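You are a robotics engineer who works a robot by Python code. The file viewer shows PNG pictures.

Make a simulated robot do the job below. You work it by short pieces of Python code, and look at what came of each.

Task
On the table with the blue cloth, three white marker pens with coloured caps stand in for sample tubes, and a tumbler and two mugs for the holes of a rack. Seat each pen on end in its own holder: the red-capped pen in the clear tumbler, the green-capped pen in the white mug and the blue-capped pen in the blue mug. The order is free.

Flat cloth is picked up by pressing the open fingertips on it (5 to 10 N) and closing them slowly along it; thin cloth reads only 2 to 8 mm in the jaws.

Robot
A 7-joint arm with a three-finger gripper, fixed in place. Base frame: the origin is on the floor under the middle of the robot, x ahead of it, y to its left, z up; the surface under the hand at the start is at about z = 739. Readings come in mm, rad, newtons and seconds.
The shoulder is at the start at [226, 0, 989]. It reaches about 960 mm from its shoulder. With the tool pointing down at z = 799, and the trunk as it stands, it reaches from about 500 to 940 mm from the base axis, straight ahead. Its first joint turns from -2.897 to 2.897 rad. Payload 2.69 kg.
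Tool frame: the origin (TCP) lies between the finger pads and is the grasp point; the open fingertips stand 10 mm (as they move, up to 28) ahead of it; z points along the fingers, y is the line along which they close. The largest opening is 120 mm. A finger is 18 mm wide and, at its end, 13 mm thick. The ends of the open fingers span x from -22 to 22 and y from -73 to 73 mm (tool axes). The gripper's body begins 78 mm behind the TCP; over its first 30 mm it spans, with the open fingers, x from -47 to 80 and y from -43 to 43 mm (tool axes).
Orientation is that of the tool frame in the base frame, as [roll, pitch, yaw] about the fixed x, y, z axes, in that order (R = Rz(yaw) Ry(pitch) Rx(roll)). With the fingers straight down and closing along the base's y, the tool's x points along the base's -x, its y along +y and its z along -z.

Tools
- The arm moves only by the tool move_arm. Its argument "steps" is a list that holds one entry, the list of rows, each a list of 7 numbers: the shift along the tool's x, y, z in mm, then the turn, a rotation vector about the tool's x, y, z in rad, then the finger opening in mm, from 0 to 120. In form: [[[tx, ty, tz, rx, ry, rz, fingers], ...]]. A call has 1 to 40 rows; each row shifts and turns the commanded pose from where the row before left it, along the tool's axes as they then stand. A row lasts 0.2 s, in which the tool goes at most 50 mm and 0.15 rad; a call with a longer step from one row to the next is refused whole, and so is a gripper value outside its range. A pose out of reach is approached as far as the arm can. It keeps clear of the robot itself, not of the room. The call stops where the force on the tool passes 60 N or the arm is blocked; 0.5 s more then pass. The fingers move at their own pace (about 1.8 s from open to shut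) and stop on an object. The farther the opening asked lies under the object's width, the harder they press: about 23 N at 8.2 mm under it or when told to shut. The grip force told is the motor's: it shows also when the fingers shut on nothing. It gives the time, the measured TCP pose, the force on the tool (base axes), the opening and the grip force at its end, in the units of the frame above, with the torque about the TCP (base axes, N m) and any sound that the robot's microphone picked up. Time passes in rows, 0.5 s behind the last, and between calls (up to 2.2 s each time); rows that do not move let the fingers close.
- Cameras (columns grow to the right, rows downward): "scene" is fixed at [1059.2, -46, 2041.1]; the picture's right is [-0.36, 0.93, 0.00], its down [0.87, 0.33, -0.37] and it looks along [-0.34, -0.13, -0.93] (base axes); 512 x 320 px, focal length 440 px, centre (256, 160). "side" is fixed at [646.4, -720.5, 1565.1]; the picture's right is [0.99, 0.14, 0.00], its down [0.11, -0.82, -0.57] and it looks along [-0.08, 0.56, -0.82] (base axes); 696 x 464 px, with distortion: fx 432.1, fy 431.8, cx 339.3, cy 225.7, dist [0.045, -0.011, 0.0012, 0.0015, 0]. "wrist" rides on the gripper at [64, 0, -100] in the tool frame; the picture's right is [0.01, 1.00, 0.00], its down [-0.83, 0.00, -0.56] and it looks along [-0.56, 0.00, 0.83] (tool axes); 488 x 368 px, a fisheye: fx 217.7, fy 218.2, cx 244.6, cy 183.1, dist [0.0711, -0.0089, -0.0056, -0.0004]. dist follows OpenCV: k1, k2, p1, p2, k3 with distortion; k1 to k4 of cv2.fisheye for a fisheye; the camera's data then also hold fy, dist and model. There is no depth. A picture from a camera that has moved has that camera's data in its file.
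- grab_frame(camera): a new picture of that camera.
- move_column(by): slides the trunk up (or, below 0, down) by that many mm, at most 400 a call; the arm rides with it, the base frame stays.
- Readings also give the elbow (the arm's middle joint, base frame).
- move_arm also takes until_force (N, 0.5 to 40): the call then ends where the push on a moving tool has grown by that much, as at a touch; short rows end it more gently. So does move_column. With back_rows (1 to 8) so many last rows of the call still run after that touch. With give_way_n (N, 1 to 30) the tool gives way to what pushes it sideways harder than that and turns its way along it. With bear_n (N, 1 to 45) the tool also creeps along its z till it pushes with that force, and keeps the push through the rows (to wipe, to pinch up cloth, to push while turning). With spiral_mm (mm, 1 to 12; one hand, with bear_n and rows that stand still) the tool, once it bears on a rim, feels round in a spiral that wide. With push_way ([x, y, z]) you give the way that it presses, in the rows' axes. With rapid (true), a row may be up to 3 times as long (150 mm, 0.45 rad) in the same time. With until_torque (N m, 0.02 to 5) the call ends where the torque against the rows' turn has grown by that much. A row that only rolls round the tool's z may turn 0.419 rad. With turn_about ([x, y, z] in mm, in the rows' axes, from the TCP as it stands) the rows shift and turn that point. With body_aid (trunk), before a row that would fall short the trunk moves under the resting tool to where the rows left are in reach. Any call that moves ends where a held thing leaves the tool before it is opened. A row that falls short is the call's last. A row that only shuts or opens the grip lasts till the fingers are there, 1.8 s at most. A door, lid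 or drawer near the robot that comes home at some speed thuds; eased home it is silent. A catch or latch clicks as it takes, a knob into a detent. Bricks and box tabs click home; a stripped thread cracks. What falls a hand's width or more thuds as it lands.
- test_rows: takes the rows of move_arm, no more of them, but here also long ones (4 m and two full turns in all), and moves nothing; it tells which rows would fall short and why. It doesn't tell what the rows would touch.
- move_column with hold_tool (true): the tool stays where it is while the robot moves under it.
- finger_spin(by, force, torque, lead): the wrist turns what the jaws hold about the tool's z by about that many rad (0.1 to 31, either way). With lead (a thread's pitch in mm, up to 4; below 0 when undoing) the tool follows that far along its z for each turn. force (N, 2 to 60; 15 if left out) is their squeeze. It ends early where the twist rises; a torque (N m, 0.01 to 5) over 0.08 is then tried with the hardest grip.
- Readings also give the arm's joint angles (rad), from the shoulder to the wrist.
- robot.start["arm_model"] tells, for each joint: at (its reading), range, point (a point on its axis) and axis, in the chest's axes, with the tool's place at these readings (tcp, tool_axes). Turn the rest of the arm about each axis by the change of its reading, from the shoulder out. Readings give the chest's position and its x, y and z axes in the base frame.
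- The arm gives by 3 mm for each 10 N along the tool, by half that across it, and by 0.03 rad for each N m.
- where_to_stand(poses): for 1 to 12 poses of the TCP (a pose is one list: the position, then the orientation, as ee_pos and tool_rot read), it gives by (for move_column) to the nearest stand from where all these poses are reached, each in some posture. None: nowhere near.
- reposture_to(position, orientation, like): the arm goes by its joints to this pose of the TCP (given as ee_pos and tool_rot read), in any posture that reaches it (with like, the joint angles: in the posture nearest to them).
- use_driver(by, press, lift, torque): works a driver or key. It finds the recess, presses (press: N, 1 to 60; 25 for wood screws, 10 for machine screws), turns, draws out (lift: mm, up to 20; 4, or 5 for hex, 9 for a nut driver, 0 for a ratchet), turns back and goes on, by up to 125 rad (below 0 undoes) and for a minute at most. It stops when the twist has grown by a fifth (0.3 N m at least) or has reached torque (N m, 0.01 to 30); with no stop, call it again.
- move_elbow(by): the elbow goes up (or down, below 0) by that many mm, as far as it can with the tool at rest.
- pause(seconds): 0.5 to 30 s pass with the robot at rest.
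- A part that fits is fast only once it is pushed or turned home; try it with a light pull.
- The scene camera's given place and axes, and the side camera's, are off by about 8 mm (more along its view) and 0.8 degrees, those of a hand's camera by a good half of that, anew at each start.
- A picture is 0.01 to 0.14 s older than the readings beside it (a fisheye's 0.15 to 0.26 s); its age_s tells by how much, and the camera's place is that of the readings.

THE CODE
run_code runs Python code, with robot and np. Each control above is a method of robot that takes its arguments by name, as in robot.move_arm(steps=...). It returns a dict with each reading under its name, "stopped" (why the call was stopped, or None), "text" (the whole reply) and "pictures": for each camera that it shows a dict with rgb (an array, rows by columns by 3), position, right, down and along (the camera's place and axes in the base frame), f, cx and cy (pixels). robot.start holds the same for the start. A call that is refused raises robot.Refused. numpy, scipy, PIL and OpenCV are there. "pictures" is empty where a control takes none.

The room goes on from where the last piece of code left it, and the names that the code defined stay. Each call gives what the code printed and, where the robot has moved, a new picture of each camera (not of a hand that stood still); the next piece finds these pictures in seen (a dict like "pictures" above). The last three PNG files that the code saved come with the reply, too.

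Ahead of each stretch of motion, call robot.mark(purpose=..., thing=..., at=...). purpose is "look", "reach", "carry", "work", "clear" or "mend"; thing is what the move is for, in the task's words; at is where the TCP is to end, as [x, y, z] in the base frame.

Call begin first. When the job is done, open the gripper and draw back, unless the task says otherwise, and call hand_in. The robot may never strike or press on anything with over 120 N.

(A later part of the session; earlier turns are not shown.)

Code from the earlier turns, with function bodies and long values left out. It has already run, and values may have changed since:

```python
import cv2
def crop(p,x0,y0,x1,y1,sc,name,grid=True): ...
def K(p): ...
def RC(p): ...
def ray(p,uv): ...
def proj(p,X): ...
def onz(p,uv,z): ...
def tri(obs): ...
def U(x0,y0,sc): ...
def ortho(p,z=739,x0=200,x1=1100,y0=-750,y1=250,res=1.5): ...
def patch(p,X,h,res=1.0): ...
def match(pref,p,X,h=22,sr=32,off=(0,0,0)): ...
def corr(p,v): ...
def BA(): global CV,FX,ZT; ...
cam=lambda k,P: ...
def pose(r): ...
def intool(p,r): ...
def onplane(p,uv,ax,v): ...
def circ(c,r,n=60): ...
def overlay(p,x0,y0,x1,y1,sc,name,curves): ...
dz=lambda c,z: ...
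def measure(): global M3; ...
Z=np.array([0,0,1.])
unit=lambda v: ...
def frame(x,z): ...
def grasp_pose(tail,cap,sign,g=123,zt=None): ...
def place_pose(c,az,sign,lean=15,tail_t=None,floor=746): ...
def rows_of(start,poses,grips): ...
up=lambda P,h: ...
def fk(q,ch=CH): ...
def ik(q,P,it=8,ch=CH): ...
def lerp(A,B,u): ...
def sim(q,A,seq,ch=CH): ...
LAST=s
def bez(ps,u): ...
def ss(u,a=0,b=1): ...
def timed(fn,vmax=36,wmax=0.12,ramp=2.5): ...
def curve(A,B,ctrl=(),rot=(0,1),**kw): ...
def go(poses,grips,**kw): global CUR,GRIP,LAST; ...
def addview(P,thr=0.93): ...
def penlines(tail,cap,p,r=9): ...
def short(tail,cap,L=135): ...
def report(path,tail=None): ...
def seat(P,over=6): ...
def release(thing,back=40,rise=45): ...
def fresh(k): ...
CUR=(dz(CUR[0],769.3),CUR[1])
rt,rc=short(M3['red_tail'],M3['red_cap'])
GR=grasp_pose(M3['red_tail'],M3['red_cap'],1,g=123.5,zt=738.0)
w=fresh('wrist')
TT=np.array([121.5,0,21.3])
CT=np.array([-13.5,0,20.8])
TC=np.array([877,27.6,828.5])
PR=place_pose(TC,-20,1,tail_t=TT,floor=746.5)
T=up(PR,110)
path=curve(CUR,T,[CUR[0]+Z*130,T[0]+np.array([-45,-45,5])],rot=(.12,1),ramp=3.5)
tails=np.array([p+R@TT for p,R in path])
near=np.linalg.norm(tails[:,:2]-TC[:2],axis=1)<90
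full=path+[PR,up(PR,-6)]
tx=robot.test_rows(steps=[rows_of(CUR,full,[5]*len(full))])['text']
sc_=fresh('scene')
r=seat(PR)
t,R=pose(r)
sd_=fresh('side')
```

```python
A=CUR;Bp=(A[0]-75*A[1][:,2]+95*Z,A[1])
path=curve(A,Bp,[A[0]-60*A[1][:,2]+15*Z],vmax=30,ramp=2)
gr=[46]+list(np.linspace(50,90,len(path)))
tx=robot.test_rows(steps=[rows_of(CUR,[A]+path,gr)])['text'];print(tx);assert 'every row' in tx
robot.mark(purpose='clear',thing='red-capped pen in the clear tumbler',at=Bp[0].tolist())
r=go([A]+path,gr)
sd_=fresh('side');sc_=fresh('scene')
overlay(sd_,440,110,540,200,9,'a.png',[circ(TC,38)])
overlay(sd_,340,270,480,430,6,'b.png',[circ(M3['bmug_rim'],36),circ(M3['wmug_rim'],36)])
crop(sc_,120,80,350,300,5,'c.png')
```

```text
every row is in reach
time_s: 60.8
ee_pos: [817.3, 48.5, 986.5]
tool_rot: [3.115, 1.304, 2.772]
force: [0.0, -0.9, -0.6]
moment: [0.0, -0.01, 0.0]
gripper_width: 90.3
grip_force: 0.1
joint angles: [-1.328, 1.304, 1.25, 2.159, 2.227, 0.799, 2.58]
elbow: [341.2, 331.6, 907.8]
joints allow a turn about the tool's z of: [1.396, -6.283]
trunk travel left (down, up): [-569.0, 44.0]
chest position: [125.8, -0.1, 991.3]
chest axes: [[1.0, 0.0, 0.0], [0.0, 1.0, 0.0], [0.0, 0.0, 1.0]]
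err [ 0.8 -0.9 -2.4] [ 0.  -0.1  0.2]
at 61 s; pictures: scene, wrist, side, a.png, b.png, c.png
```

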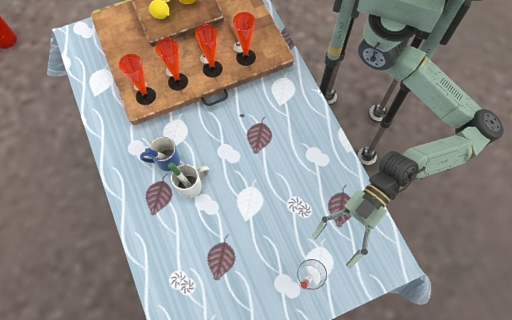

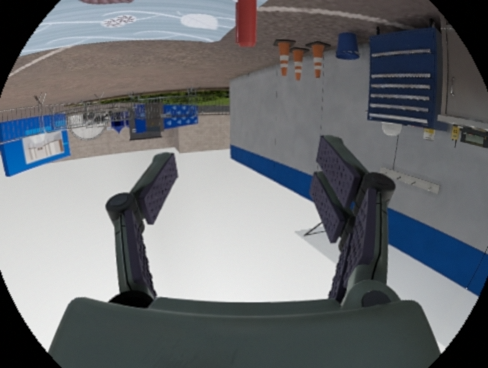

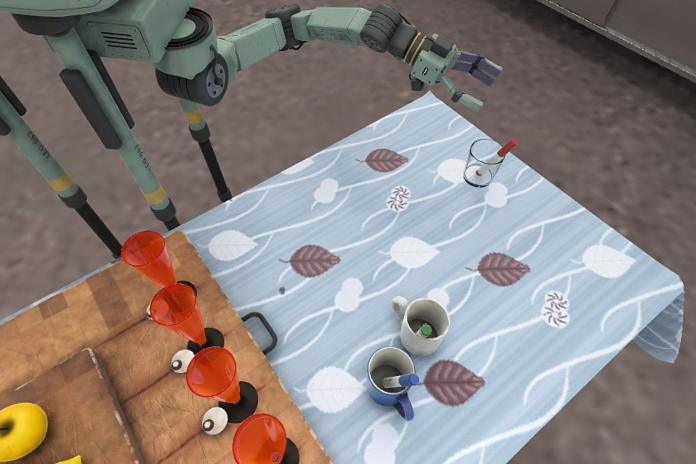

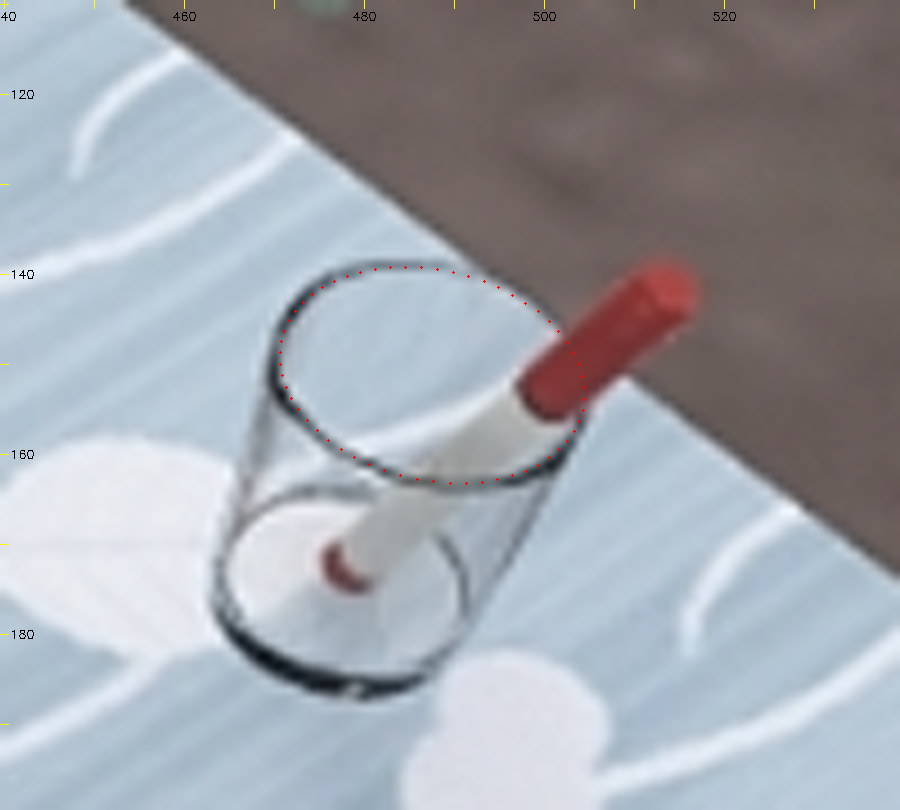

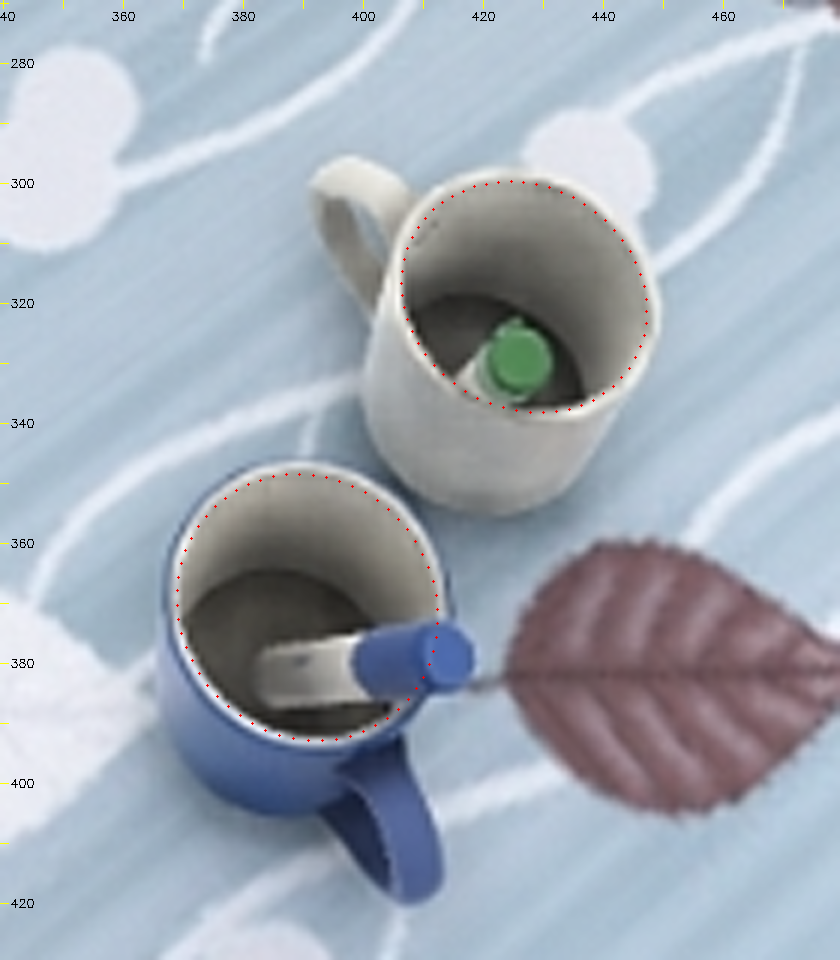

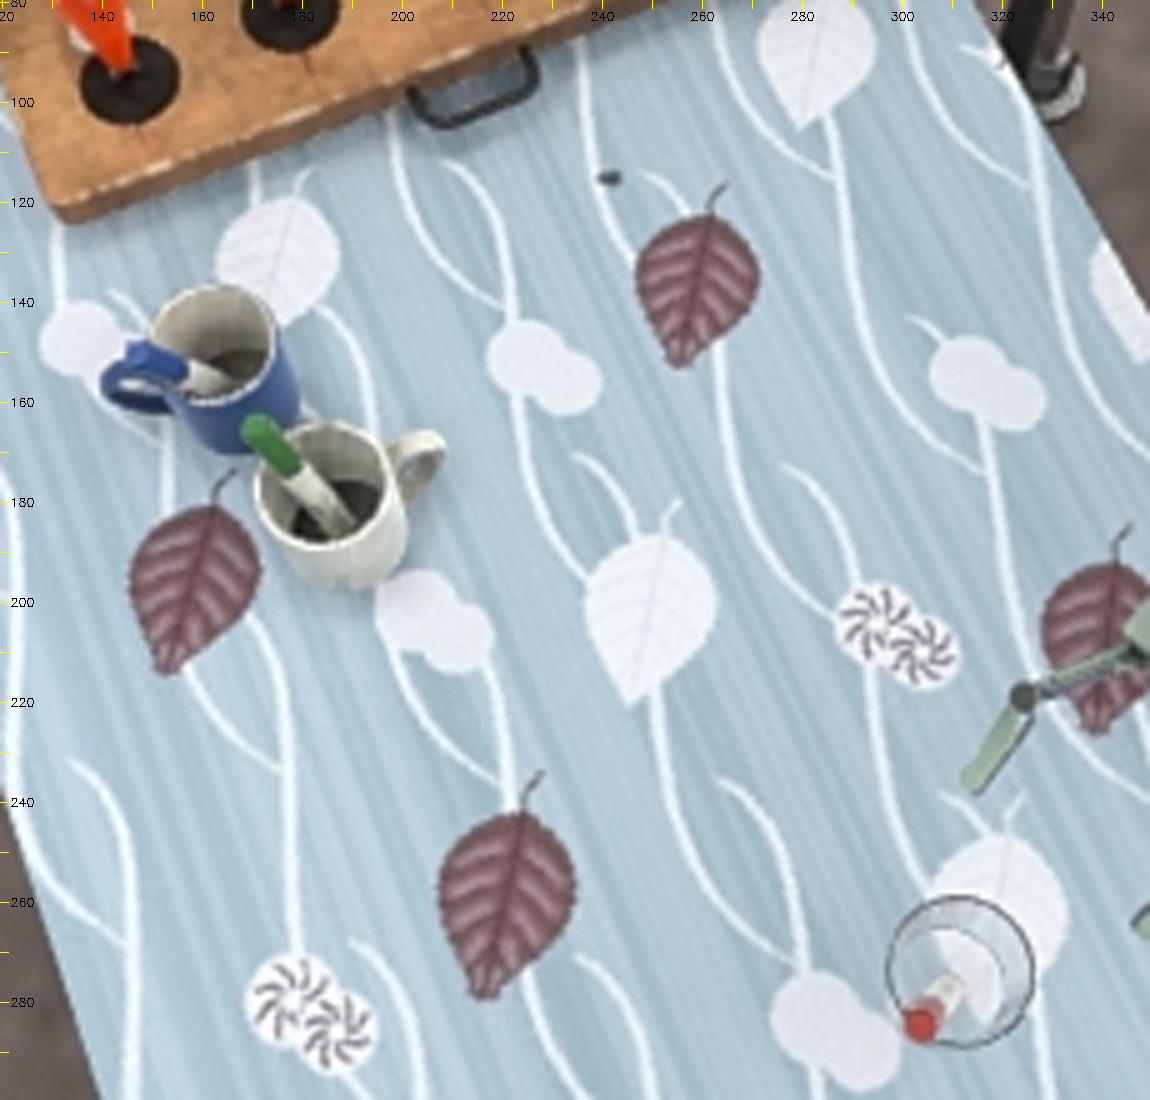

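```python
A9=U(440,110,9);B6=U(340,270,6);C5=U(120,80,5)
for n,a,c,h in[('red',A9(671,289),C5(920,1025),TC),('green',B6(521,358),C5(257,428),M3['wmug_rim']),('blue',B6(447,657),C5(139,355),M3['bmug_rim'])]:
    X,e=tri([(sd_,a),(sc_,c)]);d=X-dz(h,748);print(n,X,'len',np.linalg.norm(d).round(),'lean',np.degrees(np.arccos(unit(d)[2])).round())
s2=fresh('side')
df=cv2.GaussianBlur(s2['rgb'].astype(np.float32)-sd_['rgb'],(0,0),1.5);print('max change',np.abs(df[120:430,340:540]).max())
crop(s2,340,110,560,430,3,'a.png')
```

```text
red [918.1  13.4 878.4] len 137.0 lean 18.0
green [ 744.8 -442.3  873.2] len 131.0 lean 17.0
blue [ 728.4 -525.1  872.3] len 130.0 lean 18.0
max change 1.3565624
at 61 s; pictures: a.png
```

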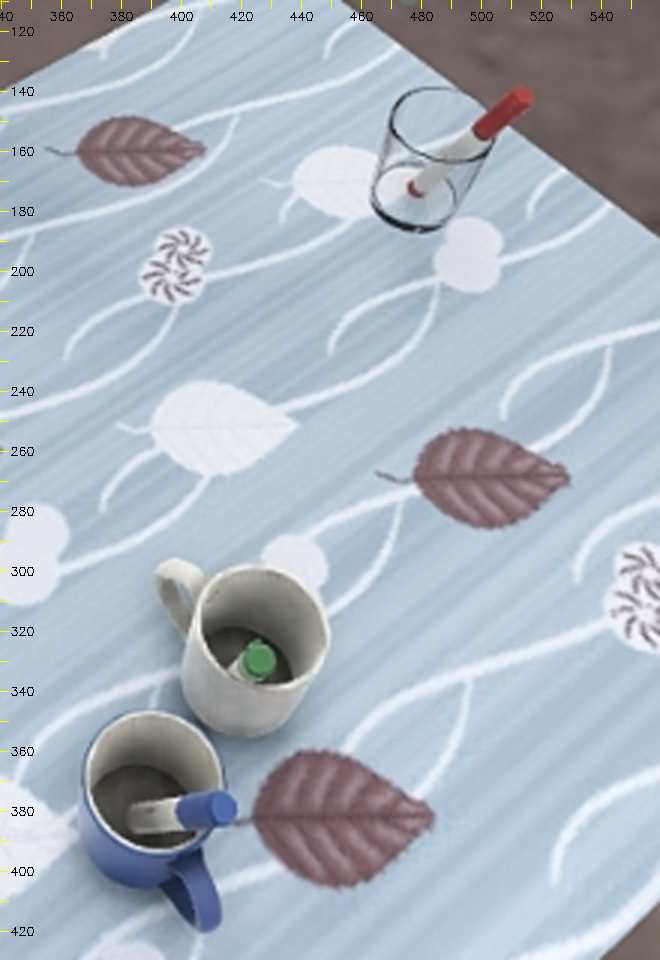

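Request:
hand_in()

```text
Handed in.
```

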